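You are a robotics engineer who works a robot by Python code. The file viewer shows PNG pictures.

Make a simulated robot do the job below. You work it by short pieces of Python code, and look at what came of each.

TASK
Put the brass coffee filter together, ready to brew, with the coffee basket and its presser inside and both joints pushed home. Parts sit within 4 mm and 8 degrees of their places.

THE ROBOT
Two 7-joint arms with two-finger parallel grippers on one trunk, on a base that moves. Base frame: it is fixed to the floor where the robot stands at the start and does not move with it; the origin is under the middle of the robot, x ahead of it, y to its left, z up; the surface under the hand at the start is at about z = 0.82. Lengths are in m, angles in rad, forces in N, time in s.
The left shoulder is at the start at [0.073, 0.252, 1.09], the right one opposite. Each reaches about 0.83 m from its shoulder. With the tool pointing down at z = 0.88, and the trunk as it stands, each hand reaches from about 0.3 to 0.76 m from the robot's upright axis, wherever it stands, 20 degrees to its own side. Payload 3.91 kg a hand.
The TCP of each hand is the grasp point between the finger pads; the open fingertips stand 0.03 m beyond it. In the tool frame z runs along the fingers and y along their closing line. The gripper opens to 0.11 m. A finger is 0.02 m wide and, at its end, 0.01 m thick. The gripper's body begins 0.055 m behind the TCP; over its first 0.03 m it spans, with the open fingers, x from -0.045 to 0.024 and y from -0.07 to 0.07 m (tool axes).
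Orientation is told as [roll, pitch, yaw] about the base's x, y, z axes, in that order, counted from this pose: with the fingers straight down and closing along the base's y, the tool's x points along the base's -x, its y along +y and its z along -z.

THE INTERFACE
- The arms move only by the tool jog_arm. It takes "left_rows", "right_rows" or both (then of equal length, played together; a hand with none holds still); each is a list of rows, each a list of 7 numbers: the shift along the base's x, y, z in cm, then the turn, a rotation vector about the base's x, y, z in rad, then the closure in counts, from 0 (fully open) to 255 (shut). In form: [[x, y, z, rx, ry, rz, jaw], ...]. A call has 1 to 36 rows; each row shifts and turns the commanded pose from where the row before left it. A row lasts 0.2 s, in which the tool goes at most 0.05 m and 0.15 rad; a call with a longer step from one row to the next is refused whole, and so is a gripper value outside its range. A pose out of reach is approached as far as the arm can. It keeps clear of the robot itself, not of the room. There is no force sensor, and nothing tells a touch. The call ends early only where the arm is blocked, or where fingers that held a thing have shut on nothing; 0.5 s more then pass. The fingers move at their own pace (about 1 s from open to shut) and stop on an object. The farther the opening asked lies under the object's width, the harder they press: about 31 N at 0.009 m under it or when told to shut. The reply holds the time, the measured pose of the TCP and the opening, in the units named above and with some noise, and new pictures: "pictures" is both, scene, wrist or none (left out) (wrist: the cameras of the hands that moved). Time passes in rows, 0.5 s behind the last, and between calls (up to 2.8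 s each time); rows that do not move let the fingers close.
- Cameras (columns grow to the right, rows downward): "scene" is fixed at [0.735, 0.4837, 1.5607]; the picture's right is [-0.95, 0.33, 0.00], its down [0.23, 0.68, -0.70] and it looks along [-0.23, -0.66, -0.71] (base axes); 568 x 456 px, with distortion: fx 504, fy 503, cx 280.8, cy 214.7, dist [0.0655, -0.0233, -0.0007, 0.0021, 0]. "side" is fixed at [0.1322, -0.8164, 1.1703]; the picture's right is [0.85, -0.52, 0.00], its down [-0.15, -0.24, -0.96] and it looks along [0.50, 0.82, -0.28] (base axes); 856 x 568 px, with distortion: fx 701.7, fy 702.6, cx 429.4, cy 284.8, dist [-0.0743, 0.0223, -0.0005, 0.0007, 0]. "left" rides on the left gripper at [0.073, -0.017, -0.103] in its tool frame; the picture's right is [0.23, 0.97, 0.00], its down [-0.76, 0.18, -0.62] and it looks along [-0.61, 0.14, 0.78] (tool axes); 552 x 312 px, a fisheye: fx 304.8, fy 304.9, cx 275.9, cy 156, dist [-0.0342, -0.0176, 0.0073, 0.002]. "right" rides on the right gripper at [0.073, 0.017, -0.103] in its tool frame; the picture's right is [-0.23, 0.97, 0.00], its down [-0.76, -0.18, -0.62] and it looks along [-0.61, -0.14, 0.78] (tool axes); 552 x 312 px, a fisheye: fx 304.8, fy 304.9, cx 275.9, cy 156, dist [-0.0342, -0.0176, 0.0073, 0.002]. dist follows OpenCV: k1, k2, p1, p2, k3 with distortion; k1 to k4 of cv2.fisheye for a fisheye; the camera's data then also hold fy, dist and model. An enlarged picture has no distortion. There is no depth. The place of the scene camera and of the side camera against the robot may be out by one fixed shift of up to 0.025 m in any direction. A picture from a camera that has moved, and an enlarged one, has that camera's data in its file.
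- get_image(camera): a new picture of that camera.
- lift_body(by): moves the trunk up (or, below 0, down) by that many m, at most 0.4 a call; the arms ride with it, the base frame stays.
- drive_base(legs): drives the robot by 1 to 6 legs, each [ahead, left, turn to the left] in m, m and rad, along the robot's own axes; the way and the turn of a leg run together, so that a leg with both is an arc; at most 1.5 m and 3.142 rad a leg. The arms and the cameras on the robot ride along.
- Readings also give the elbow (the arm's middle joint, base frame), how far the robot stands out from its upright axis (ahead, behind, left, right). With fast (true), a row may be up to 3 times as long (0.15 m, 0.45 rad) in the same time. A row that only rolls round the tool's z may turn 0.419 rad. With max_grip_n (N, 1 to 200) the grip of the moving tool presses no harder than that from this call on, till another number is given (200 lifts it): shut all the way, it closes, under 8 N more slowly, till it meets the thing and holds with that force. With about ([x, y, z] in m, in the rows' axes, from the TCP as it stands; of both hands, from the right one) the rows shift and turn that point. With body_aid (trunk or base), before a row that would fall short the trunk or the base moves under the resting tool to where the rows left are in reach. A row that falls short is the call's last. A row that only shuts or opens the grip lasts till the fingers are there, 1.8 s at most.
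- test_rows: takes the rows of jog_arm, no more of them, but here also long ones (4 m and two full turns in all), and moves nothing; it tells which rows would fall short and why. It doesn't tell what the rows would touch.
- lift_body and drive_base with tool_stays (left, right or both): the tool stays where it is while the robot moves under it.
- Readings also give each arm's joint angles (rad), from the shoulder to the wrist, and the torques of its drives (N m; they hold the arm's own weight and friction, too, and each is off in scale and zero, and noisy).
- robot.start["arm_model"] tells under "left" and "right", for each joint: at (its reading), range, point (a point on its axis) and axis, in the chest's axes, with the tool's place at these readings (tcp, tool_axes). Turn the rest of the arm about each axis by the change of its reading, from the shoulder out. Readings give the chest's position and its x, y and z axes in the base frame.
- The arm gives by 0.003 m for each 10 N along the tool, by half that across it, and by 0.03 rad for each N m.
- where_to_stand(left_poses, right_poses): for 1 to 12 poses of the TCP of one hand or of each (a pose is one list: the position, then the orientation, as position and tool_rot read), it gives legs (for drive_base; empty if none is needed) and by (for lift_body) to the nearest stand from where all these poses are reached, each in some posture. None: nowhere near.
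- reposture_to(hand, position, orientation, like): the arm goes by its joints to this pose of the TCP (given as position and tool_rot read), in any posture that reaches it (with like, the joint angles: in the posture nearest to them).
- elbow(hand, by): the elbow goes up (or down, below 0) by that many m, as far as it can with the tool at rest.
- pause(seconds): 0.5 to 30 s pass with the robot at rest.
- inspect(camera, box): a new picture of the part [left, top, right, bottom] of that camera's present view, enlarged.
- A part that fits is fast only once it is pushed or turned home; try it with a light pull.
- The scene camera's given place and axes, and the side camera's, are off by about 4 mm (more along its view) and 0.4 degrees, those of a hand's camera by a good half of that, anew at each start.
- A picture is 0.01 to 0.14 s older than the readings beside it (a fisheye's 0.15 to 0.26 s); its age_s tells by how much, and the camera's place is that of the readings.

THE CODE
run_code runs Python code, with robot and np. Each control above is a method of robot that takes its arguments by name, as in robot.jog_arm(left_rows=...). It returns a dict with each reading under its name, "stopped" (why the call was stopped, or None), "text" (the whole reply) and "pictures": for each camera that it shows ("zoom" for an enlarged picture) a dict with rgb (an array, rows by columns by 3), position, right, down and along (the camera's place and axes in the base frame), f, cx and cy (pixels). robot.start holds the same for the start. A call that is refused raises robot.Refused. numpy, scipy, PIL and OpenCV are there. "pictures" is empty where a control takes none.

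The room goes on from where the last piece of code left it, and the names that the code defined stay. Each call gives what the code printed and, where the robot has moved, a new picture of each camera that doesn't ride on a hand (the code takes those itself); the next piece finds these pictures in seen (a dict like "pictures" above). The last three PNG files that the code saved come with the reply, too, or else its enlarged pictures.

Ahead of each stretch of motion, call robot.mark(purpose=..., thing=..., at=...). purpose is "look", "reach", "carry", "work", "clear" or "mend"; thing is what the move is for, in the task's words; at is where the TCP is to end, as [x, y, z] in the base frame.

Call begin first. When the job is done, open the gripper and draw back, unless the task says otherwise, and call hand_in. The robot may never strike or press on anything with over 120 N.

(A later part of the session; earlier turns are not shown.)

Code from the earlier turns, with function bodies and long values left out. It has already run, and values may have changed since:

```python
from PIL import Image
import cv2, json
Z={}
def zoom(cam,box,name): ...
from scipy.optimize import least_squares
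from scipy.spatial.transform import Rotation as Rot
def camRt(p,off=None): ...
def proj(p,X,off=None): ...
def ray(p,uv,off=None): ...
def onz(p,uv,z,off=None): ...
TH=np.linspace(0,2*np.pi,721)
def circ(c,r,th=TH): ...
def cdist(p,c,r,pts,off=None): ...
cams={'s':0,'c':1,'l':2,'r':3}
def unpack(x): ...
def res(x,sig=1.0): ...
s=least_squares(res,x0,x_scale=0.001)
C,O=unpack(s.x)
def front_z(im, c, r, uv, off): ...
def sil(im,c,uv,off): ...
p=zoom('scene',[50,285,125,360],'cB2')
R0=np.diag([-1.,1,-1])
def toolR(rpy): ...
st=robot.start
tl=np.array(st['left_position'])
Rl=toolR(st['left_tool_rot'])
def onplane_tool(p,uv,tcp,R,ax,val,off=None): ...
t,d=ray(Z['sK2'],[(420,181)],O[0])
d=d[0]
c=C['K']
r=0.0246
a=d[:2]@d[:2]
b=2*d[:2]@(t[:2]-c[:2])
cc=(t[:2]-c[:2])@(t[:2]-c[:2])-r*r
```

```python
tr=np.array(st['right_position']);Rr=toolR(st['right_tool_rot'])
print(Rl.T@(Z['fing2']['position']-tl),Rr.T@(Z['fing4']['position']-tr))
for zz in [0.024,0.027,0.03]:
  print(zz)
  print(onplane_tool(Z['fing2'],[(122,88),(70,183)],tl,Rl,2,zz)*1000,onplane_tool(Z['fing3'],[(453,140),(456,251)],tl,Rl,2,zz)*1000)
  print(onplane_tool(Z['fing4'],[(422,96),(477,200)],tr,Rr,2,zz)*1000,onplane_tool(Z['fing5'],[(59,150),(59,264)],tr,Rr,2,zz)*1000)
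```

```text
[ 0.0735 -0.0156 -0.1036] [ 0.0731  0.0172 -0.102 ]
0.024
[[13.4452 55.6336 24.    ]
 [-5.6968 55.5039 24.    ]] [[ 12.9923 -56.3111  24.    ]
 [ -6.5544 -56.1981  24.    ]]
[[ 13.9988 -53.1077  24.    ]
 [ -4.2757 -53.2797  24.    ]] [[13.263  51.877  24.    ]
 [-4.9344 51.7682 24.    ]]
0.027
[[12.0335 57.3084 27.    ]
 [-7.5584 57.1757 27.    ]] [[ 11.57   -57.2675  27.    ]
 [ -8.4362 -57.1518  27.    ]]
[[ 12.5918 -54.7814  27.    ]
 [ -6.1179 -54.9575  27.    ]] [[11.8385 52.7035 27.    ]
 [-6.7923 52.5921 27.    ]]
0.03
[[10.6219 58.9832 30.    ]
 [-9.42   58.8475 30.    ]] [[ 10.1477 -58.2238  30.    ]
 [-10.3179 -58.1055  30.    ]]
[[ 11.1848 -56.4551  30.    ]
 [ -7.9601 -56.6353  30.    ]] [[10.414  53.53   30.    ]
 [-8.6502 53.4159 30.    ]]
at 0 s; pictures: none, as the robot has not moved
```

```python
def undist(p,uv):
    K=np.array([[p['f'],0,p['cx']],[0,p['fy'],p['cy']],[0,0,1]]); uv=np.array(uv,float).reshape(-1,1,2)
    n=(cv2.fisheye.undistortPoints(uv,K,p['dist']) if p['model']=='fisheye' else cv2.undistortPoints(uv,K,p['dist'])).reshape(-1,2)
    return n*p['f']+[p['cx'],p['cy']]
ps=st['pictures']['scene']
print('table',onz(ps,undist(ps,[(330,455),(321,290),(312,131),(80,131),(0,290)]),0.823,O[1]))
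print('feet',onz(ps,undist(ps,[(400,359),(410,383),(437,428),(452,455)]),0.01,O[1]))
print('post',onz(ps,undist(ps,[(229,130)]),0.823,O[1]))
LP=[[0.869,-0.008,0.90,0,0,0.3],[0.869,-0.008,1.0,0,0,0.3],[0.598,0.172,1.0,0,0,0.8],[0.598,0.172,0.95,0,0,0.8]]
RP=[[0.603,-0.243,0.88,0,0,0.5],[0.508,-0.387,0.88,0,0,0.3],[0.598,0.172,1.06,0,0,1.1],[0.598,0.172,0.97,0,0,1.1]]
print(robot.where_to_stand(left_poses=LP,right_poses=RP)['text'])
print(robot.where_to_stand(left_poses=LP+[[0.792,-0.138,0.87,0,0,0]],right_poses=RP)['text'])
print(robot.where_to_stand(right_poses=RP)['text'])
print(robot.test_rows(left_rows=[[34.6,-10.9,-17,0,0,0,0],[0,0,-10,0,0,0,0]])['text'])
print(robot.test_rows(right_rows=[[42.5,9,-17,0,0,0,0],[0,0,-10,0,0,0,0]])['text'])
print(robot.get_image(camera='left')['text'])
```

```text
table [[ 0.5773  0.2755  0.823 ]
 [ 0.4852  0.0194  0.823 ]
 [ 0.3309 -0.4164  0.823 ]
 [ 0.8515 -0.5915  0.823 ]
 [ 1.0104 -0.1628  0.823 ]]
feet [[ 0.0785 -0.1638  0.01  ]
 [ 0.0889 -0.0801  0.01  ]
 [ 0.0833  0.0689  0.01  ]
 [ 0.0836  0.1481  0.01  ]]
post [[ 0.5173 -0.4843  0.823 ]]
legs: [[0.375, 0.225, 0.0], [0.0, 0.0, -0.524]]
by: 0.1
legs: None
by: None
legs: [[0.15, 0.15, 0.0]]
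by: 0.0
left hand would fall short: row 1, 2 (row 1: the arm is stretched; short by 0.254 m and 0.0 rad; no clear posture reaches the last pose from here; it does with the base 0.3 m ahead and 0.0 to the left; with body_aid the robot looks for a place from which the rows are in reach)
right hand would fall short: row 1, 2 (row 1: the arm is stretched; short by 0.101 m and 0.0 rad; no clear posture reaches the last pose from here; it does with the base 0.2 m ahead and 0.0 to the left; with body_aid the robot looks for a place from which the rows are in reach)
taken
at 0 s; pictures: scene, side
```

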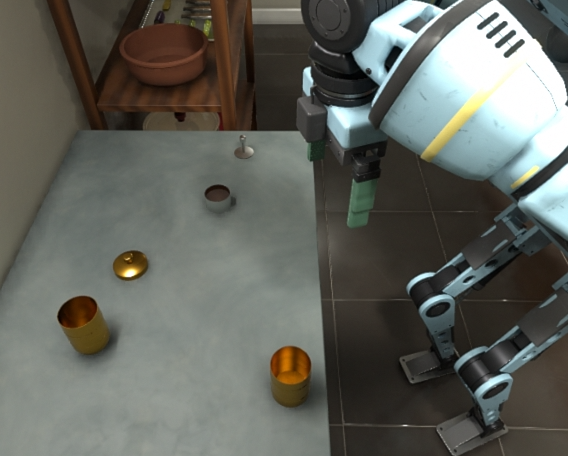

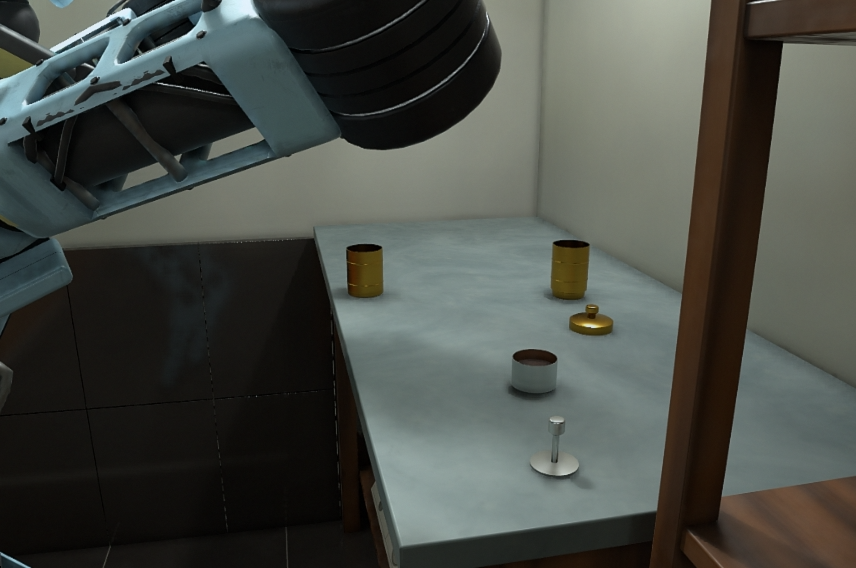

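```python
AM=st['arm_model']
def rodr(a,th):
    K=np.array([[0,-a[2],a[1]],[a[2],0,-a[0]],[-a[1],a[0],0]]); return np.eye(3)+np.sin(th)*K+(1-np.cos(th))*K@K
for h in AM:
    AM[h]={k:np.array(v) for k,v in AM[h].items()}
    AM[h]['axis']=AM[h]['axis']/np.linalg.norm(AM[h]['axis'],axis=1)[:,None]
def fk(h,q,ch):
    m=AM[h]; R=ch[1].copy(); t=ch[0].copy(); P=[];Ax=[]
    for i in range(7):
        p=m['point'][i];a=m['axis'][i]; P.append(R@p+t);Ax.append(R@a)
        Ri=rodr(a,q[i]-m['at'][i]); t=t+R@(p-Ri@p); R=R@Ri
    return R@m['tcp']+t,R@m['tool_axes'].T,np.array(P),np.array(Ax)
ch0=(np.array(st['chest position']),np.array(st['chest axes']).T)
for h in AM: 
    o_=fk(h,st[h+'_joint angles'],ch0);print(o_[0],o_[1],o_[2])
def chest(x,y,hd,dz=0):
    Rz=rodr([0,0,1],hd); return (Rz@ch0[0]+[x,y,dz],Rz@ch0[1])
def ik(h,pos,R,ch,q0=None,n=60):
    m=AM[h]; q=(m['at'] if q0 is None else np.array(q0)).copy(); lo,hi=m['range'].T
    for it in range(n):
        p,Rc,P,Ax=fk(h,q,ch); e=np.r_[pos-p,0.3*Rot.from_matrix(R@Rc.T).as_rotvec()]
        J=np.r_[np.cross(Ax,p-P).T,0.3*Ax.T]
        Ji=J.T@np.linalg.inv(J@J.T+1e-4*np.eye(6))
        g=np.exp(-(q-lo)/0.12)-np.exp(-(hi-q)/0.12)
        dq=Ji@e+(np.eye(7)-Ji@J)@g*0.3*(it<n-5)
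        dq*=min(1,0.25/np.abs(dq).max()); q=np.clip(q+dq,lo,hi)
    return q,np.linalg.norm(e),np.minimum(q-lo,hi-q).min(),P[3]
t,d=ray(ps,undist(ps,[(408,285),(458,362)]),O[1])
print('knees',[t+d[0]*(-0.16-t[1])/d[0][1],t+d[1]*(0.07-t[1])/d[1][1]])
for base in [(0.25,0.0,0),(0.24,0.05,-0.17),(0.25,0.1,-0.34),(0.22,-0.03,0.0)]:
    ch=chest(*base); print('BASE',base,'gap',0.451-np.dot(base[:2],[.942,-.335]))
    for h,nm,pos,yaws in [('left','B',[.869,-.008,.90],[-.5,0,.6,1.1]),('left','B+',[.85,.0,.98],[0,.6]),('left','A',[.598,.172,1.0],[0,.6,1.1]),('left','L',[.792,-.138,.87],[0,.6]),('right','B',[.869,-.008,.90],[0,.6,1.1]),('right','L',[.792,-.138,.87],[0,.6,1.1]),('right','K',[.603,-.243,.88],[0,.6,1.1]),('right','P',[.508,-.387,.88],[0,.6,1.1]),('right','A',[.598,.172,1.05],[0,.6,1.1])]:
        for yw in yaws:
            q,e,mg,el=ik(h,np.array(pos),toolR([0,0,yw]),ch)
            print(h,nm,yw,'err %.3f mg %.2f'%(e,mg),q.round(2),el.round(2))
```

```text
2.43 -1.64  1.56 -2.41] [ 0.5  -0.53  1.07]
right K 1.1 err 0.000 mg 0.09 [ 2.07  1.09 -1.61  2.43 -1.64  1.54 -2.91] [ 0.5  -0.53  1.08]
right P 0 err 0.040 mg 0.00 [ 1.9   1.83 -1.49  2.51 -1.64  1.47 -2.36] [ 0.27 -0.58  1.1 ]
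right P 0.6 err 0.041 mg 0.00 [ 1.76  1.83 -1.37  2.51 -1.64  1.43 -2.96] [ 0.27 -0.58  1.12]
right P 1.1 err 0.166 mg 0.00 [ 1.63  1.84 -1.26  2.51 -1.63  1.39 -3.  ] [ 0.27 -0.58  1.13]
right A 0 err 0.000 mg 0.14 [ 2.56 -0.26 -1.53  1.41 -1.13  1.56 -1.46] [ 0.6  -0.14  1.23]
right A 0.6 err 0.000 mg 0.14 [ 2.55 -0.26 -1.53  1.41 -1.13  1.57 -2.06] [ 0.6  -0.14  1.23]
right A 1.1 err 0.000 mg 0.14 [ 2.54 -0.27 -1.51  1.41 -1.14  1.58 -2.56] [ 0.61 -0.14  1.22]
BASE (0.24, 0.05, -0.17) gap 0.24167000000000005
left B -0.5 err 0.000 mg 0.39 [ 2.16  0.12 -1.69  0.99 -1.46  1.51 -2.61] [0.69 0.24 1.11]
left B 0 err 0.000 mg 0.52 [ 2.18  0.12 -1.73  0.99 -1.42  1.49 -2.12] [0.68 0.24 1.11]
left B 0.6 err 0.000 mg 0.52 [ 2.2   0.12 -1.77  0.99 -1.39  1.47 -1.52] [0.68 0.24 1.12]
left B 1.1 err 0.000 mg 0.51 [ 2.21  0.11 -1.79  0.99 -1.37  1.46 -1.02] [0.68 0.24 1.12]
left B+ 0 err 0.000 mg 0.44 [ 2.34  0.17 -1.74  1.1  -1.3   1.56 -2.06] [0.68 0.26 1.16]
left B+ 0.6 err 0.000 mg 0.46 [ 2.35  0.17 -1.77  1.1  -1.28  1.55 -1.47] [0.68 0.26 1.17]
left A 0 err 0.000 mg 0.11 [ 2.47  0.87 -1.57  2.41 -1.2   1.58 -1.43] [0.61 0.48 1.18]
left A 0.6 err 0.000 mg 0.11 [ 2.49  0.87 -1.59  2.41 -1.2   1.57 -0.84] [0.61 0.48 1.18]
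left A 1.1 err 0.000 mg 0.11 [ 2.5   0.87 -1.61  2.41 -1.2   1.56 -0.34] [0.61 0.48 1.18]
left L 0 err 0.000 mg 0.20 [ 2.1  -0.2  -1.69  0.83 -1.49  1.48 -1.94] [0.65 0.14 1.09]
left L 0.6 err 0.000 mg 0.20 [ 2.11 -0.2  -1.71  0.83 -1.47  1.47 -1.34] [0.65 0.14 1.09]
right B 0 err 0.000 mg 0.16 [ 2.11 -0.24 -1.59  0.54 -1.55  1.56 -2.54] [ 0.6  -0.16  1.09]
right B 0.6 err 0.040 mg 0.00 [ 2.11 -0.24 -1.58  0.54 -1.56  1.57 -3.  ] [ 0.6  -0.16  1.09]
right B 1.1 err 0.188 mg 0.00 [ 2.1  -0.23 -1.57  0.55 -1.57  1.57 -3.  ] [ 0.6  -0.16  1.09]
right L 0 err 0.000 mg 0.50 [ 2.07  0.36 -1.61  1.4  -1.59  1.51 -2.27] [ 0.57 -0.35  1.08]
right L 0.6 err 0.000 mg 0.13 [ 2.09  0.36 -1.64  1.4  -1.57  1.5  -2.87] [ 0.57 -0.35  1.08]
right L 1.1 err 0.110 mg 0.00 [ 2.09  0.36 -1.65  1.4  -1.57  1.49 -3.  ] [ 0.57 -0.35  1.08]
right K 0 err 0.000 mg 0.28 [ 2.06  0.97 -1.59  2.23 -1.62  1.54 -2.05] [ 0.43 -0.5   1.08]
right K 0.6 err 0.000 mg 0.28 [ 2.04  0.97 -1.57  2.23 -1.63  1.55 -2.65] [ 0.43 -0.5   1.08]
right K 1.1 err 0.044 mg 0.00 [ 2.2   0.96 -1.75  2.23 -1.59  1.46 -3.  ] [ 0.44 -0.5   1.1 ]
right P 0 err 0.000 mg 0.14 [ 1.91  1.57 -1.46  2.37 -1.63  1.52 -2.51] [ 0.24 -0.54  1.09]
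right P 0.6 err 0.032 mg 0.00 [ 1.87  1.57 -1.42  2.37 -1.63  1.52 -3.  ] [ 0.24 -0.54  1.09]
right P 1.1 err 0.182 mg 0.00 [ 1.84  1.57 -1.38  2.37 -1.63  1.52 -3.  ] [ 0.24 -0.54  1.09]
right A 0 err 0.000 mg 0.11 [ 2.57 -0.29 -1.52  1.41 -1.11  1.55 -1.6 ] [ 0.56 -0.13  1.23]
right A 0.6 err 0.000 mg 0.11 [ 2.57 -0.29 -1.52  1.41 -1.12  1.56 -2.2 ] [ 0.56 -0.13  1.23]
right A 1.1 err 0.000 mg 0.11 [ 2.54 -0.3  -1.49  1.41 -1.15  1.59 -2.68] [ 0.57 -0.13  1.22]
BASE (0.25, 0.1, -0.34) gap 0.24900000000000003
left B -0.5 err 0.000 mg 0.52 [ 2.18  0.3  -1.72  1.18 -1.45  1.49 -2.43] [0.73 0.27 1.11]
left B 0 err 0.000 mg 0.54 [ 2.2   0.29 -1.75  1.18 -1.43  1.47 -1.93] [0.73 0.27 1.12]
left B 0.6 err 0.000 mg 0.56 [ 2.22  0.29 -1.78  1.18 -1.4   1.45 -1.34] [0.73 0.27 1.12]
left B 1.1 err 0.000 mg 0.57 [ 2.23  0.29 -1.81  1.18 -1.38  1.44 -0.84] [0.73 0.27 1.13]
left B+ 0 err 0.000 mg 0.45 [ 2.36  0.33 -1.75  1.27 -1.31  1.55 -1.89] [0.73 0.28 1.17]
left B+ 0.6 err 0.000 mg 0.47 [ 2.37  0.33 -1.78  1.27 -1.29  1.54 -1.29] [0.73 0.28 1.17]
left A 0 err 0.000 mg 0.02 [ 2.48  0.89 -1.54  2.5  -1.17  1.58 -1.19] [0.69 0.47 1.18]
left A 0.6 err 0.000 mg 0.02 [ 2.5   0.89 -1.56  2.5  -1.17  1.56 -0.6 ] [0.68 0.47 1.18]
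left A 1.1 err 0.000 mg 0.02 [ 2.51  0.89 -1.57  2.5  -1.16  1.56 -0.1 ] [0.68 0.47 1.18]
left L 0 err 0.000 mg 0.33 [ 2.13 -0.07 -1.74  0.95 -1.45  1.45 -1.79] [0.7  0.15 1.09]
left L 0.6 err 0.000 mg 0.33 [ 2.14 -0.07 -1.76  0.95 -1.43  1.44 -1.19] [0.7  0.15 1.1 ]
right B 0 err 0.113 mg 0.00 [ 2.1  -0.4  -1.57  0.15 -1.57  1.57 -2.82] [ 0.57 -0.11  1.09]
right B 0.6 err 0.146 mg 0.00 [ 2.1  -0.4  -1.57  0.19 -1.57  1.56 -3.  ] [ 0.57 -0.11  1.09]
right B 1.1 err 0.284 mg 0.00 [ 2.1  -0.4  -1.56  0.23 -1.58  1.56 -3.  ] [ 0.57 -0.11  1.09]
right L 0 err 0.000 mg 0.49 [ 2.07  0.2  -1.61  1.22 -1.59  1.51 -2.46] [ 0.54 -0.31  1.08]
right L 0.6 err 0.017 mg 0.00 [ 2.09  0.2  -1.64  1.22 -1.56  1.5  -3.  ] [ 0.54 -0.31  1.08]
right L 1.1 err 0.167 mg 0.00 [ 2.08  0.2  -1.63  1.23 -1.57  1.5  -3.  ] [ 0.54 -0.31  1.08]
right K 0 err 0.000 mg 0.44 [ 2.07  0.86 -1.59  2.08 -1.61  1.54 -2.26] [ 0.38 -0.46  1.08]
right K 0.6 err 0.000 mg 0.14 [ 2.09  0.85 -1.62  2.08 -1.61  1.52 -2.86] [ 0.38 -0.46  1.09]
right K 1.1 err 0.107 mg 0.00 [ 2.17  0.85 -1.71  2.08 -1.58  1.47 -3.  ] [ 0.39 -0.46  1.1 ]
right P 0 err 0.000 mg 0.32 [ 1.95  1.36 -1.47  2.16 -1.62  1.55 -2.68] [ 0.22 -0.5   1.08]
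right P 0.6 err 0.084 mg 0.00 [ 2.04  1.37 -1.57  2.16 -1.62  1.53 -3.  ] [ 0.22 -0.5   1.08]
right P 1.1 err 0.234 mg 0.00 [ 1.95  1.36 -1.47  2.16 -1.62  1.55 -3.  ] [ 0.22 -0.5   1.08]
right A 0 err 0.000 mg 0.09 [ 2.6  -0.31 -1.5   1.47 -1.1   1.53 -1.7 ] [ 0.53 -0.13  1.24]
right A 0.6 err 0.000 mg 0.09 [ 2.59 -0.31 -1.5   1.47 -1.1   1.54 -2.3 ] [ 0.53 -0.13  1.24]
right A 1.1 err 0.000 mg 0.09 [ 2.53 -0.32 -1.45  1.47 -1.16  1.59 -2.77] [ 0.54 -0.13  1.22]
BASE (0.22, -0.03, 0.0) gap 0.23371000000000003
left B -0.5 err 0.000 mg 0.12 [ 2.12 -0.03 -1.63  0.72 -1.51  1.55 -2.89] [0.62 0.18 1.1 ]
left B 0 err 0.000 mg 0.37 [ 2.15 -0.04 -1.71  0.72 -1.43  1.52 -2.39] [0.62 0.18 1.1 ]
left B 0.6 err 0.000 mg 0.36 [ 2.16 -0.04 -1.74  0.72 -1.4   1.5  -1.79] [0.62 0.18 1.11]
left B 1.1 err 0.000 mg 0.36 [ 2.17 -0.04 -1.77  0.72 -1.38  1.49 -1.29] [0.62 0.18 1.11]
left B+ 0 err 0.000 mg 0.42 [ 2.32  0.04 -1.73  0.88 -1.31  1.59 -2.32] [0.62 0.21 1.16]
left B+ 0.6 err 0.000 mg 0.43 [ 2.33  0.04 -1.76  0.88 -1.28  1.58 -1.72] [0.62 0.21 1.16]
left A 0 err 0.000 mg 0.24 [ 2.47  0.91 -1.63  2.27 -1.25  1.6  -1.78] [0.51 0.47 1.17]
left A 0.6 err 0.000 mg 0.24 [ 2.49  0.91 -1.65  2.27 -1.25  1.59 -1.18] [0.51 0.47 1.17]
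left A 1.1 err 0.000 mg 0.24 [ 2.5   0.91 -1.66  2.27 -1.24  1.59 -0.69] [0.5  0.47 1.18]
left L 0 err 0.000 mg 0.15 [ 2.08 -0.26 -1.66  0.77 -1.52  1.5  -2.12] [0.61 0.11 1.08]
left L 0.6 err 0.000 mg 0.15 [ 2.09 -0.26 -1.68  0.77 -1.5   1.49 -1.52] [0.61 0.11 1.08]
right B 0 err 0.000 mg 0.17 [ 2.11 -0.24 -1.59  0.44 -1.55  1.57 -2.47] [ 0.61 -0.18  1.09]
right B 0.6 err 0.020 mg 0.00 [ 2.1  -0.23 -1.58  0.44 -1.56  1.57 -3.  ] [ 0.61 -0.18  1.09]
right B 1.1 err 0.167 mg 0.00 [ 2.1  -0.22 -1.57  0.46 -1.57  1.57 -3.  ] [ 0.61 -0.18  1.09]
right L 0 err 0.000 mg 0.50 [ 2.07  0.41 -1.62  1.44 -1.59  1.51 -2.1 ] [ 0.61 -0.39  1.08]
right L 0.6 err 0.000 mg 0.30 [ 2.07  0.41 -1.61  1.44 -1.59  1.51 -2.7 ] [ 0.61 -0.39  1.08]
right L 1.1 err 0.060 mg 0.00 [ 2.1   0.41 -1.65  1.44 -1.57  1.49 -3.  ] [ 0.61 -0.39  1.09]
right K 0 err 0.000 mg 0.20 [ 2.08  0.96 -1.62  2.31 -1.63  1.53 -1.78] [ 0.51 -0.54  1.08]
right K 0.6 err 0.000 mg 0.20 [ 2.04  0.96 -1.58  2.31 -1.63  1.55 -2.38] [ 0.51 -0.54  1.08]
right K 1.1 err 0.000 mg 0.12 [ 2.09  0.96 -1.63  2.31 -1.62  1.52 -2.88] [ 0.51 -0.54  1.09]
right P 0 err 0.024 mg 0.00 [ 1.92  1.64 -1.48  2.51 -1.65  1.51 -2.21] [ 0.3  -0.62  1.09]
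right P 0.6 err 0.024 mg 0.00 [ 1.85  1.64 -1.42  2.51 -1.64  1.5  -2.8 ] [ 0.3  -0.62  1.09]
right P 1.1 err 0.109 mg 0.00 [ 1.76  1.64 -1.33  2.51 -1.64  1.5  -3.  ] [ 0.3  -0.62  1.09]
right A 0 err 0.000 mg 0.03 [ 2.55 -0.37 -1.56  1.17 -1.12  1.59 -1.6 ] [ 0.56 -0.13  1.22]
right A 0.6 err 0.000 mg 0.03 [ 2.55 -0.37 -1.56  1.17 -1.13  1.59 -2.2 ] [ 0.56 -0.13  1.22]
right A 1.1 err 0.000 mg 0.03 [ 2.53 -0.37 -1.54  1.17 -1.16  1.61 -2.69] [ 0.57 -0.13  1.22]
at 0 s; pictures: none, as the robot has not moved
```

```python
pd=st['pictures']['side']
def tri(rays):
    A=np.zeros((3,3));b=np.zeros(3)
    for t,d in rays:
        d=np.ravel(d);M=np.eye(3)-np.outer(d,d);A+=M;b+=M@t
    return np.linalg.solve(A,b)
# nominal hand camera in tool frame
def toolcam(h,p):
    s_=1 if h=='left' else -1
    q=dict(p); q.update(position=np.array([0.073,-0.017*s_,-0.103]),right=np.array([0.2277*s_,0.9737,0]),down=np.array([-0.7607,0.1778*s_,-0.6243]),along=np.array([-0.6079,0.1423*s_,0.7812])); return q
FO=[('left','fing2',1,[(122,88),(70,183)]),('left','fing3',-1,[(453,140),(456,251)]),('right','fing4',-1,[(422,96),(477,200)]),('right','fing5',1,[(59,150),(59,264)])]
def fing_res(O,fp):
    w,e,zt=fp; r=[]
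    for h,im,sg,pts in FO:
        q=proj(toolcam(h,Z[im]),[[w,sg*(0.055+e),zt],[-w,sg*(0.055+e),zt]],O[cams[h[0]]]); r+=list(((q-pts)/1.2).ravel())
    return r+[(w-0.0097)/0.0005,(e-0.0008)/0.0006,(zt-0.03)/0.0007]
def res2(x):
    C,O=unpack(x[:-4]); zt=x[-1]; r=list(res(x[:-4]))+fing_res(O,x[-4:-1])
    for n,im,rr,pt in [('A','sA',0.027,(432,486)),('B','sB',0.024,(345,347)),('K','sC',0.024,(370,214)),('P','sC',0.021,(450,521)),('L','sB',0.0302,(465,522))]:
        r+=list(cdist(Z[im],[C[n][0],C[n][1],zt],rr,[pt],O[0])/2)
    return np.array(r)
s2=least_squares(res2,np.r_[s.x,0.0097,0.0008,0.03,0.823],x_scale=0.001); C,O=unpack(s2.x[:-4]); print(C,O,s2.x[-4:],s2.cost)
# post: vertical edges in side and scene
for nm,p,o,pts in [('side',pd,O[0],[(710,0),(682,290),(652,565),(745,42),(781,45),(750,290),(720,520)]),('scene',ps,O[1],[(211,0),(222,128),(227,0),(236,128)])]:
    t,d=ray(p,undist(p,pts),o); print(nm,t,np.degrees(np.arctan2(d[:,1],d[:,0])))
t1,d1=ray(pd,undist(pd,[(682,290),(750,290)]),O[0]);t2,d2=ray(ps,undist(ps,[(211,0),(227,0)]),O[1])
for a in d1:
    for b in d2:
        k=np.linalg.solve(np.c_[a[:2],-b[:2]],(t2-t1)[:2]); print(t1[:2]+k[0]*a[:2])
t,d=ray(ps,undist(ps,[(408,285),(458,362)]),O[1])
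print('knees',[t+d[0]*(-0.16-t[1])/d[0][1],t+d[1]*(0.07-t[1])/d[1][1]])
```

```text
{'A': array([0.5984, 0.1736, 0.8978, 0.0289]), 'B': array([ 0.8696, -0.0059,  0.9072,  0.0289]), 'K': array([ 0.6039, -0.2418,  0.8563,  0.0253]), 'P': array([ 0.5089, -0.386 ,  0.825 ,  0.022 ]), 'L': array([ 0.7929, -0.1369,  0.834 ,  0.0302])} [[-0.0156  0.0104  0.01    0.0015  0.0003 -0.0006]
 [ 0.015   0.0096  0.0071  0.0063  0.001  -0.0001]
 [ 0.0012 -0.0012  0.0048  0.0026  0.0031 -0.0038]
 [ 0.001   0.0005 -0.0026  0.0004 -0.0061  0.0037]] [0.0098 0.0013 0.0297 0.8222] 17.772977970957164
side [ 0.1223 -0.8026  1.1575] [37.7746 37.7781 37.6199 35.107  32.6796 32.7188 32.465 ]
scene [0.7214 0.4903 1.5489] [-101.1468 -100.8677 -102.9203 -102.7757]
[ 0.5287 -0.4876]
[ 0.4902 -0.5175]
[ 0.5166 -0.5494]
[ 0.4771 -0.5747]
knees [array([ 0.1404, -0.16  ,  0.4475]), array([0.1354, 0.07  , 0.4388])]
at 0 s; pictures: none, as the robot has not moved
```

```python
def rel(base,pos,yaw):
    Rz=rodr([0,0,1],-base[2]); return Rz@(np.array(pos)-[base[0],base[1],0]),yaw-base[2]
def mk(base,start,seq):
    rows=[];p=np.array(start);y=0
    for pos,yaw in seq:
        q,yy=rel(base,pos,yaw); rows.append([float(v) for v in list((q-p)*100)+[0,0,yy-y,0]]);p=q;y=yy
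    return rows
base=(0.245,0.118,-0.34)
Ls=[([.87,-.006,.98],-.4),([.87,-.006,.905],-.4),([.85,.0,1.0],-.4),([.598,.174,1.02],-.5),([.598,.174,.96],-.5),([.598,.174,1.05],-.5),([.62,.52,1.05],0.2)]
Rs=[([.604,-.242,.95],-.2),([.604,-.242,.88],-.2),([.604,-.2,1.05],-.1),([.598,.174,1.06],.6),([.598,.174,.97],.6),([.598,.174,1.03],.6),([.509,-.386,.95],-.3),([.509,-.386,.88],-.3),([.598,.174,1.07],.6),([.793,-.137,.95],0),([.793,-.137,.87],0),([.598,.174,1.06],.8),([.598,.174,1.0],.8)]
lr=mk(base,tl,Ls); rr=mk(base,tr,Rs)
print(robot.test_rows(left_rows=lr)['text'])
z7=[0]*7
print(robot.test_rows(left_rows=mk(base,tl,Ls[-1:])+[z7]*len(rr),right_rows=[z7]+rr)['text'])
ch=chest(*base)
for h,S in [('left',Ls),('right',Rs)]:
    for pos,yw in S:
        q,e,mg,el=ik(h,np.array(pos),toolR([0,0,yw]),ch); print(h,pos,yw,'err %.3f mg %.2f'%(e,mg),q.round(2),el.round(2))
```

```text
left hand would fall short: row 6, 7 (row 6: the arm would meet the robot's body; short by 0.026 m and 0.0 rad; another posture of the arm reaches the last pose; with body_aid the robot looks for a place from which the rows are in reach)
left hand would fall short: row 1, 2, 3, 4, 5, 6, 7, 8 (row 1: joint 1, 6 at its end (1 is at the shoulder); short by 0.152 m and 0.157 rad; another posture of the arm reaches the last pose; with body_aid the robot looks for a place from which the rows are in reach)
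right hand would fall short: row 5, 6, 7, 10, 13, 14 (row 5: the arm would meet the robot's body; short by 0.039 m and 0.07 rad; the last pose is in reach with the trunk moved by 0.1 m; with body_aid the robot looks for a place from which the rows are in reach)
left [0.87, -0.006, 0.98] -0.4 err 0.000 mg 0.43 [ 2.33  0.21 -1.74  1.04 -1.32  1.58 -2.39] [0.72 0.26 1.16]
left [0.87, -0.006, 0.905] -0.4 err 0.000 mg 0.51 [ 2.19  0.23 -1.72  1.08 -1.44  1.5  -2.36] [0.72 0.27 1.11]
left [0.85, 0.0, 1.0] -0.4 err 0.000 mg 0.42 [ 2.38  0.26 -1.75  1.16 -1.28  1.59 -2.33] [0.72 0.28 1.18]
left [0.598, 0.174, 1.02] -0.5 err 0.000 mg 0.09 [ 2.5   0.83 -1.5   2.43 -1.12  1.6  -1.69] [0.69 0.47 1.19]
left [0.598, 0.174, 0.96] -0.5 err 0.000 mg 0.02 [ 2.38  0.84 -1.61  2.5  -1.32  1.52 -1.65] [0.7  0.47 1.16]
left [0.598, 0.174, 1.05] -0.5 err 0.000 mg 0.14 [ 2.55  0.83 -1.45  2.38 -1.04  1.65 -1.71] [0.68 0.47 1.2 ]
left [0.62, 0.52, 1.05] 0.2 err 0.000 mg 0.25 [ 1.63  2.24 -0.8   2.26 -1.1   1.67 -2.44] [0.34 0.64 1.2 ]
right [0.604, -0.242, 0.95] -0.2 err 0.000 mg 0.41 [ 2.27  0.87 -1.62  2.03 -1.44  1.59 -2.13] [ 0.37 -0.44  1.13]
right [0.604, -0.242, 0.88] -0.2 err 0.000 mg 0.47 [ 2.07  0.88 -1.6   2.04 -1.61  1.54 -2.12] [ 0.37 -0.45  1.08]
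right [0.604, -0.2, 1.05] -0.1 err 0.000 mg 0.35 [ 2.55  0.75 -1.64  1.96 -1.18  1.66 -2.16] [ 0.39 -0.42  1.2 ]
right [0.598, 0.174, 1.06] 0.6 err 0.000 mg 0.14 [ 2.59 -0.27 -1.49  1.49 -1.1   1.56 -2.31] [ 0.53 -0.13  1.24]
right [0.598, 0.174, 0.97] 0.6 err 0.000 mg 0.12 [ 2.38 -0.28 -1.57  1.59 -1.31  1.5  -2.22] [ 0.55 -0.13  1.18]
right [0.598, 0.174, 1.03] 0.6 err 0.000 mg 0.13 [ 2.53 -0.27 -1.52  1.53 -1.16  1.53 -2.28] [ 0.54 -0.13  1.22]
right [0.509, -0.386, 0.95] -0.3 err 0.000 mg 0.32 [ 2.19  1.36 -1.51  2.09 -1.48  1.69 -2.44] [ 0.22 -0.48  1.1 ]
right [0.509, -0.386, 0.88] -0.3 err 0.000 mg 0.41 [ 1.97  1.36 -1.48  2.11 -1.62  1.54 -2.44] [ 0.21 -0.48  1.08]
right [0.598, 0.174, 1.07] 0.6 err 0.000 mg 0.14 [ 2.61 -0.27 -1.47  1.47 -1.08  1.58 -2.32] [ 0.53 -0.13  1.24]
right [0.793, -0.137, 0.95] 0 err 0.000 mg 0.42 [ 2.23  0.21 -1.63  1.18 -1.44  1.59 -2.52] [ 0.53 -0.29  1.13]
right [0.793, -0.137, 0.87] 0 err 0.000 mg 0.49 [ 2.07  0.22 -1.61  1.19 -1.59  1.52 -2.51] [ 0.53 -0.29  1.08]
right [0.598, 0.174, 1.06] 0.8 err 0.000 mg 0.13 [ 2.58 -0.27 -1.48  1.49 -1.11  1.57 -2.51] [ 0.53 -0.13  1.24]
right [0.598, 0.174, 1.0] 0.8 err 0.000 mg 0.13 [ 2.45 -0.27 -1.54  1.56 -1.23  1.51 -2.45] [ 0.55 -0.13  1.2 ]
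at 0 s; pictures: scene, side
```

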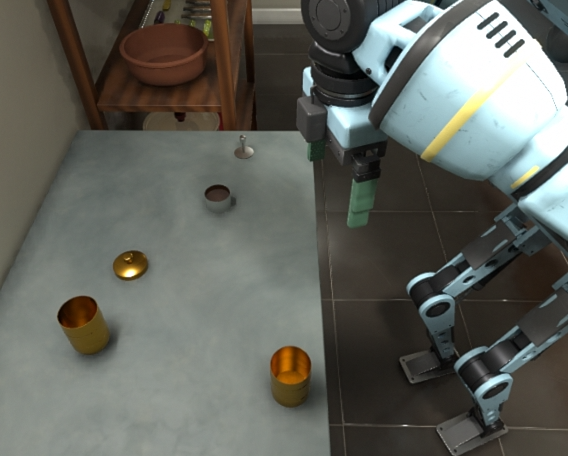

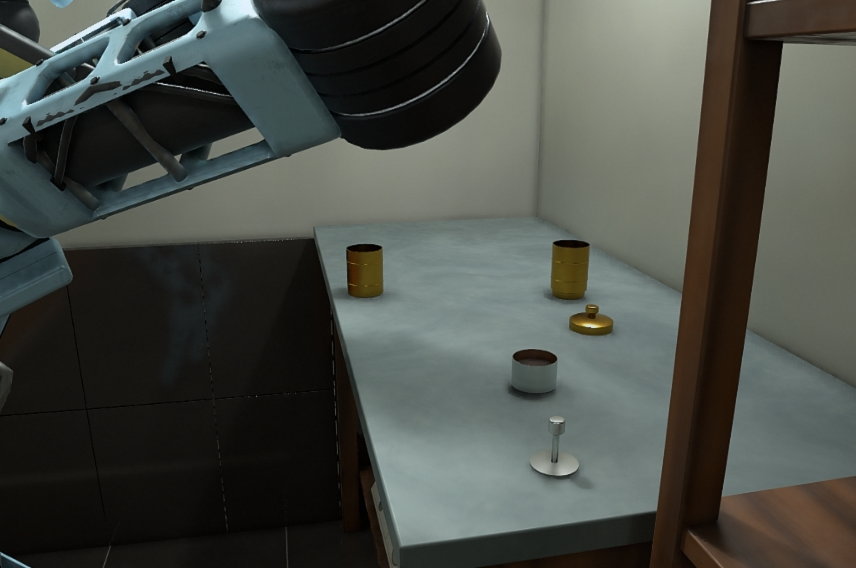

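```python
import re,time
t0=time.time()
Lpark=[[-12,25,-12,0,0,0.3,0]]
print(robot.test_rows(left_rows=Lpark)['text'])
def tR(x,y,z,yaw):
    r=robot.test_rows(left_rows=Lpark+[z7,z7],right_rows=[[8,0,-10,0,0,0,0],[float((x-tr[0])*100-8),float((y-tr[1])*100),float((z-tr[2])*100+10),0,0,yaw,0],[0,0,-8,0,0,0,0]])['text']
    m=re.search(r'\(row \d+: (.*?); short by ([\d.]+)',r); return (m.group(1)[-14:]+' '+m.group(2)) if m else 'ok'
for x in [0.33,0.36,0.39,0.42,0.45]:
    print(x,[(y,tR(x,y,1.05,0.7)) for y in [0.04,0.1,0.15,0.2]])
print(time.time()-t0)
```

```text
every row is in reach
0.33 [(0.04, 'ok'), (0.1, 'ok'), (0.15, "e robot's body 0.016"), (0.2, "e robot's body 0.067")]
0.36 [(0.04, 'ok'), (0.1, 'ok'), (0.15, "e robot's body 0.013"), (0.2, "e robot's body 0.061")]
0.39 [(0.04, 'ok'), (0.1, 'ok'), (0.15, "e robot's body 0.012"), (0.2, "e robot's body 0.06")]
0.42 [(0.04, 'ok'), (0.1, 'ok'), (0.15, "e robot's body 0.012"), (0.2, "e robot's body 0.066")]
0.45 [(0.04, 'ok'), (0.1, 'ok'), (0.15, "e robot's body 0.02"), (0.2, "e robot's body 0.071")]
8.524543285369873
at 0 s; pictures: scene, side
```

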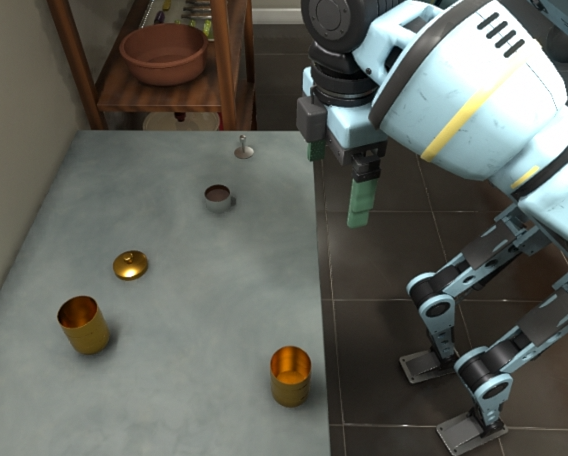

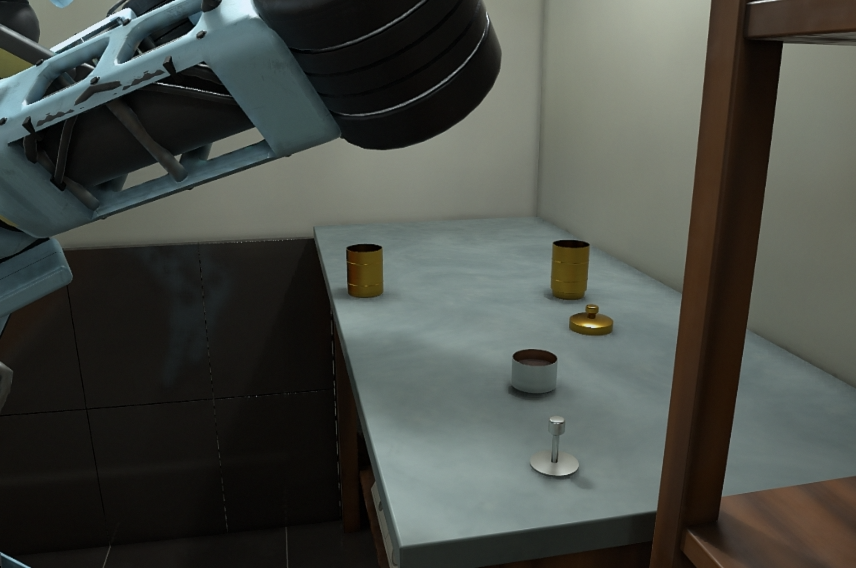

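```python
def stand(ax,ay,hd):
    v=rodr([0,0,1],hd)@[ax,ay,0]; return (0.598-v[0],0.174-v[1],hd)
def short(t): return re.sub(r'; (with body_aid|another|no clear|the last pose|it does).*?\)',')',t)
for cand in [(0.33,0.11,-0.34),(0.33,0.11,-0.45),(0.315,0.11,-0.34),(0.345,0.115,-0.4),(0.33,0.11,-0.1),(0.33,0.1,0.0)]:
    base=stand(*cand); print(cand,np.round(base,3),'gap',0.451-np.dot(base[:2],[.942,-.335]))
    Ls=[([.85,0.0,.98],-.4),([.87,-.006,.95],-.4),([.87,-.006,.905],-.4),([.87,-.006,.93],-.4),([.8,.04,1.0],-.4),([.598,.174,1.0],-.5),([.598,.174,.955],-.5),([.598,.174,1.02],-.5)]
    print('  ',short(robot.test_rows(left_rows=mk(base,tl,Ls))['text']))
    rr=mk(base,tr,Rs)
    print('  ',short(robot.test_rows(left_rows=Lpark+[z7]*len(rr),right_rows=[z7]+rr)['text']))
    rr=mk(base,tr,[(p,0.2) for p,_ in Ls])
    print('   R-B',short(robot.test_rows(left_rows=Lpark+[z7]*len(rr),right_rows=[z7]+rr)['text']))
```

```text
(0.33, 0.11, -0.34) [ 0.25  0.18 -0.34] gap 0.27572113642522045
   every row is in reach
   every row is in reach
   R-B right hand would fall short: row 3, 5 (row 3: the arm would meet the robot's body; short by 0.012 m and 0.0 rad)
(0.33, 0.11, -0.45) [ 0.253  0.218 -0.45 ] gap 0.28586207895625926
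   every row is in reach
   every row is in reach
   R-B right hand would fall short: row 2, 3, 4, 5, 6 (row 2: the arm would meet the robot's body; short by 0.02 m and 0.035 rad)
(0.315, 0.11, -0.34) [ 0.264  0.175 -0.34 ] gap 0.26072424036329733
   every row is in reach
   every row is in reach
   R-B every row is in reach
(0.345, 0.115, -0.4) [ 0.235  0.202 -0.4  ] gap 0.2970184515816549
   every row is in reach
   every row is in reach
   R-B right hand would fall short: row 2, 3, 4, 5, 6 (row 2: the arm is stretched; short by 0.023 m and 0.035 rad)
(0.33, 0.11, -0.1) [ 0.259  0.097 -0.1  ] gap 0.23999641417108308
   every row is in reach
   right hand would fall short: row 8, 10 (row 8: joint 4 at its end (1 is at the shoulder); short by 0.251 m and 0.384 rad)
   R-B every row is in reach
(0.33, 0.1, 0.0) [0.268 0.074 0.   ] gap 0.22333400000000006
   every row is in reach
   right hand would fall short: row 8, 9, 10 (row 8: the arm would meet the robot's body; short by 0.392 m and 0.611 rad)
   R-B every row is in reach
at 0 s; pictures: scene, side
```

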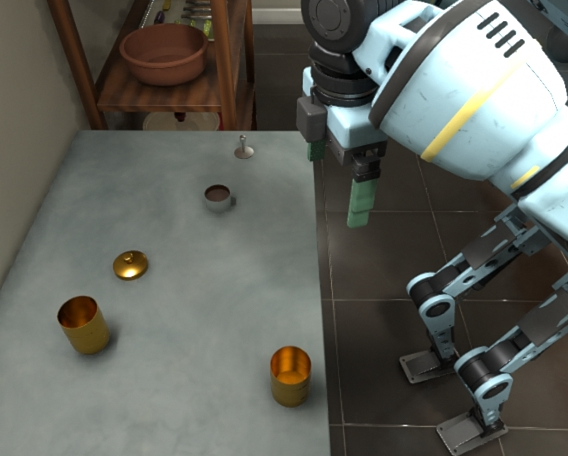

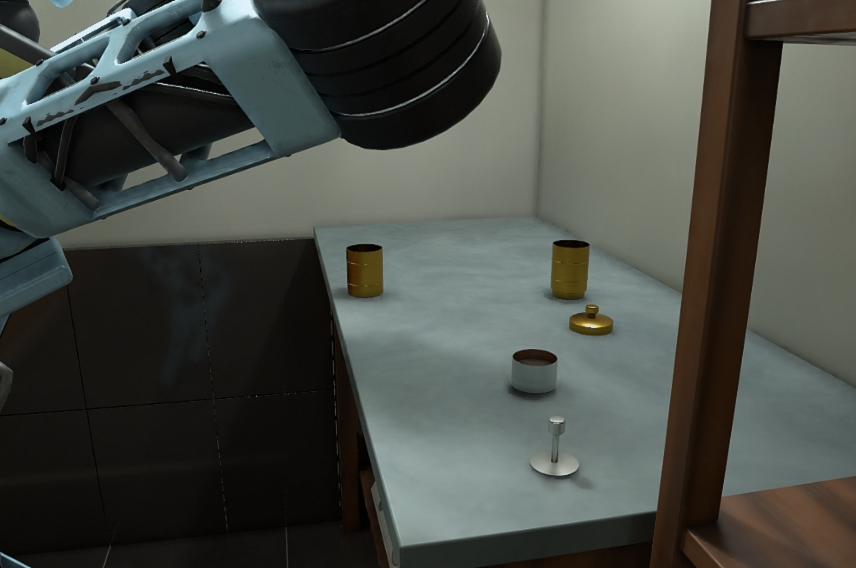

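```python
def zoom(cam,box,name,gam=None,up=1):
    r=robot.inspect(camera=cam,box=[int(round(b)) for b in box])
    p=r['pictures']['zoom']; Z[name]=p; a=p['rgb']
    if gam: a=(255*(a/255.)**gam).astype(np.uint8)
    im=Image.fromarray(a)
    if up!=1: im=im.resize((im.width*up,im.height*up),Image.LANCZOS)
    im.save(name+'.png'); return p
zoom('scene',[100,238,162,292],'cL2',0.7,2)
Z['cK2']=robot.inspect(camera='scene',box=[188,170,248,226])['pictures']['zoom']
Z['cP2']=robot.inspect(camera='scene',box=[215,120,275,175])['pictures']['zoom']
Z['sP2']=robot.inspect(camera='side',box=[520,408,590,484])['pictures']['zoom']
hd=-0.34; v=rodr([0,0,1],-hd/2)@[0.255,0.185,0]/0.995
robot.mark(purpose='reach',thing='upper chamber of the brass coffee filter',at=[0.78,0.105,1.173])
r=robot.drive_base(legs=[[float(v[0]),float(v[1]),hd]]); print(r['text'])
```

```text
time: 3.0
left_position: [0.7822, 0.1098, 1.173]
left_tool_rot: [0.0, -0.002, -0.338]
left_grip_width: 0.1099
left_joint angles: [2.585, 0.339, -1.463, 1.299, -1.185, 1.934, -2.086]
left_joint torques: [11.48, 0.89, 6.45, -1.56, -0.03, 0.11, -0.04]
left_elbow: [0.7032, 0.3839, 1.2449]
right_position: [0.5251, -0.1512, 1.1399]
right_tool_rot: [0.002, -0.001, -0.337]
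right_grip_width: 0.1101
right_joint angles: [2.47, 0.874, -1.183, 2.066, -0.998, 2.011, -1.772]
right_joint torques: [10.21, -2.3, 7.59, -2.49, 0.08, -0.06, 0.11]
right_elbow: [0.3632, -0.372, 1.1823]
trunk travel left (down, up): [-0.354, 0.16]
robot x, y, heading: [0.2524, 0.1847, -0.337]
stands out: [0.572, 0.305, 0.406, 0.562]
chest position: [0.3083, 0.1683, 1.0994]
chest axes: [[0.8129, -0.286, -0.5074], [0.3318, 0.9434, -0.0002], [0.4787, -0.1682, 0.8617]]
at 3 s; pictures: scene, side, cL2.png
```

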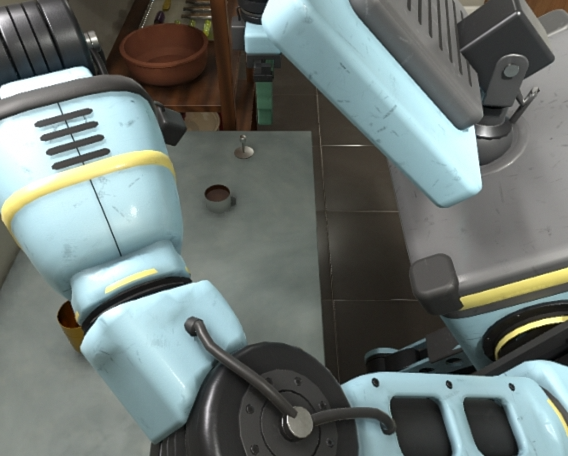

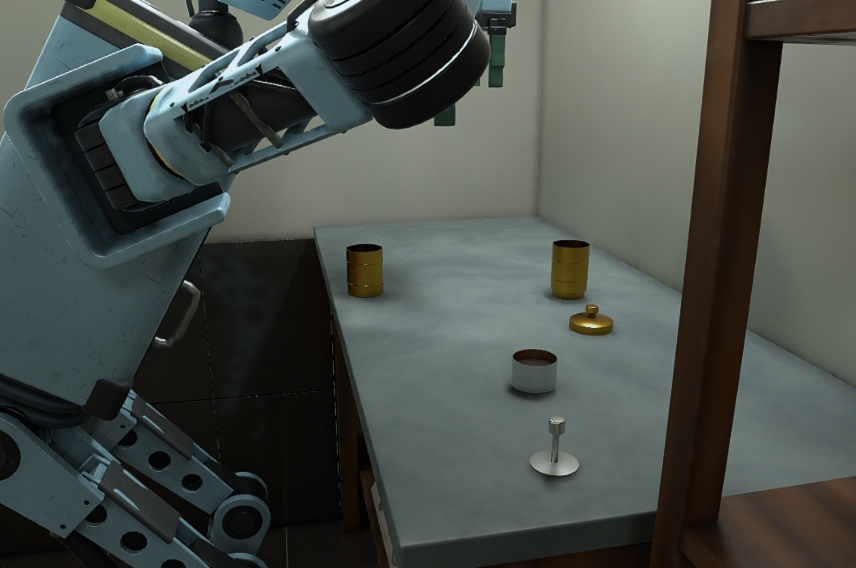

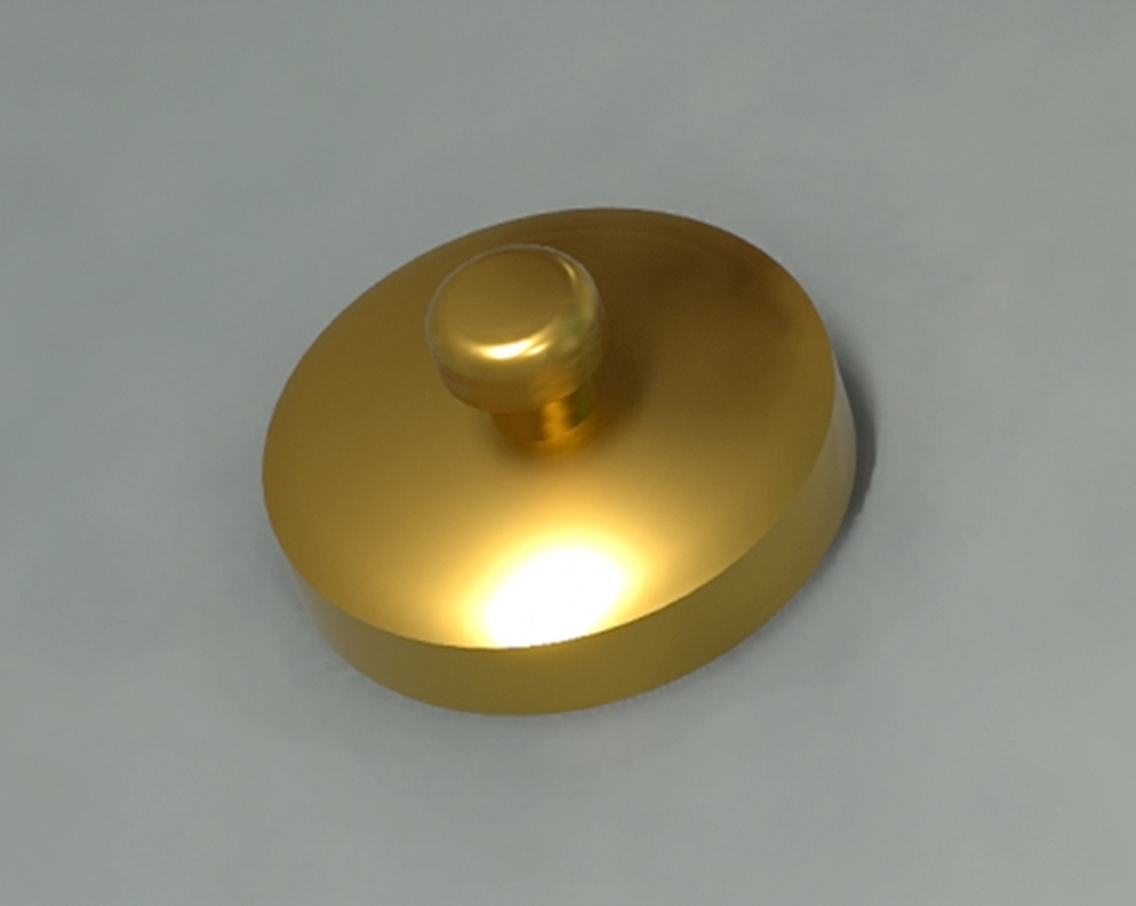

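```python
last=r
def fproj(p,X,off=None):
    R,t=camRt(p,off); c=(np.atleast_2d(X)-t)@R.T
    K=np.array([[p['f'],0,p['cx']],[0,p['fy'],p['cy']],[0,0,1]])
    if p['model']=='fisheye': return cv2.fisheye.projectPoints(c.reshape(-1,1,3),np.zeros(3),np.zeros(3),K,p['dist'])[0].reshape(-1,2)
    return cv2.projectPoints(c,np.zeros(3),np.zeros(3),K,p['dist'])[0].reshape(-1,2)
CI={'side':0,'scene':1,'left':2,'right':3}
def zoomat(cam,X,name,pad=1.25,gam=None,up=1):
    p=robot.get_image(camera=cam)['pictures'][cam]; q=fproj(p,X,O[CI[cam]]); lo,hi=q.min(0),q.max(0); c=(lo+hi)/2;h=(hi-lo)/2*pad
    H,W=p['rgb'].shape[:2]; box=[max(0,c[0]-h[0]),max(0,c[1]-h[1]),min(W,c[0]+h[0]),min(H,c[1]+h[1])]
    return zoom(cam,box,name,gam,up)
def cyl(c,r,z0,z1): return np.r_[circ([c[0],c[1],z0],r,TH[::30]),circ([c[0],c[1],z1],r,TH[::30])]
zoomat('left',cyl(C['B'],.03,.822,.908),'lB3',gam=0.7)
zoomat('left',cyl(C['L'],.03,.822,.85),'lL3',gam=0.7)
zoomat('right',cyl(C['K'],.03,.822,.857),'rK3',gam=0.7);
```

```text
at 3 s; pictures: lB3.png, lL3.png, rK3.png
```

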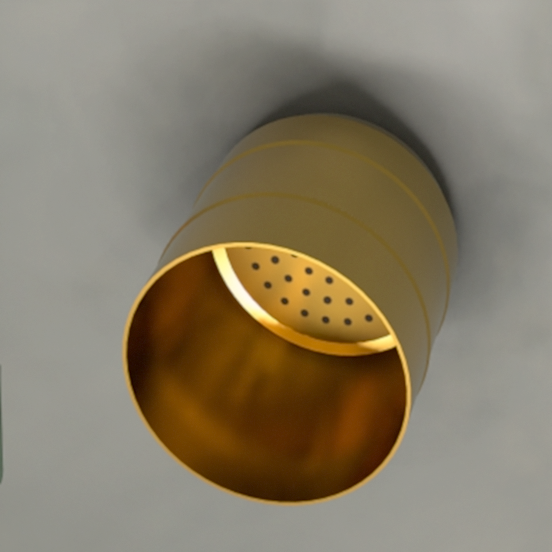

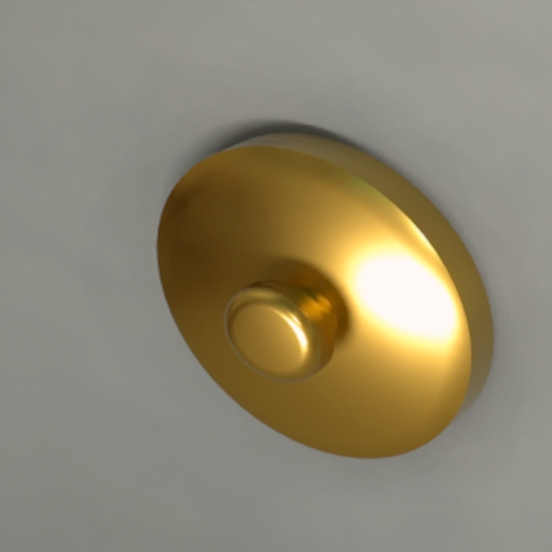

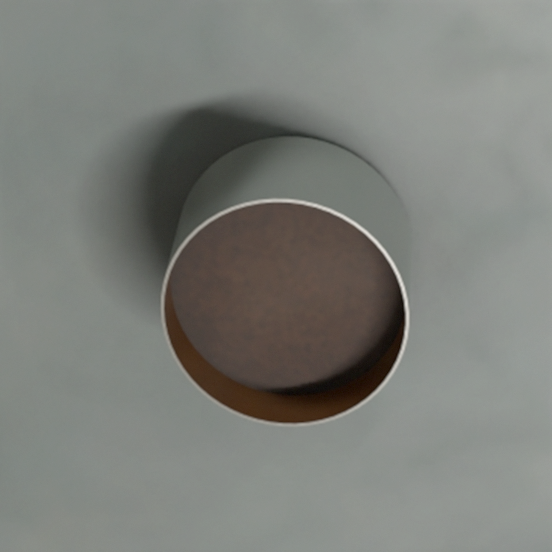

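```python
zoomat('right',cyl(C['P'],.025,.822,.868),'rP3',gam=0.7)
zoomat('right',cyl(C['A'],.03,.822,.9),'rA3',gam=0.7)
zoomat('right',cyl(C['L'],.03,.822,.85),'rL3',gam=0.7);
```

```text
at 3 s; pictures: rP3.png, rA3.png, rL3.png
```

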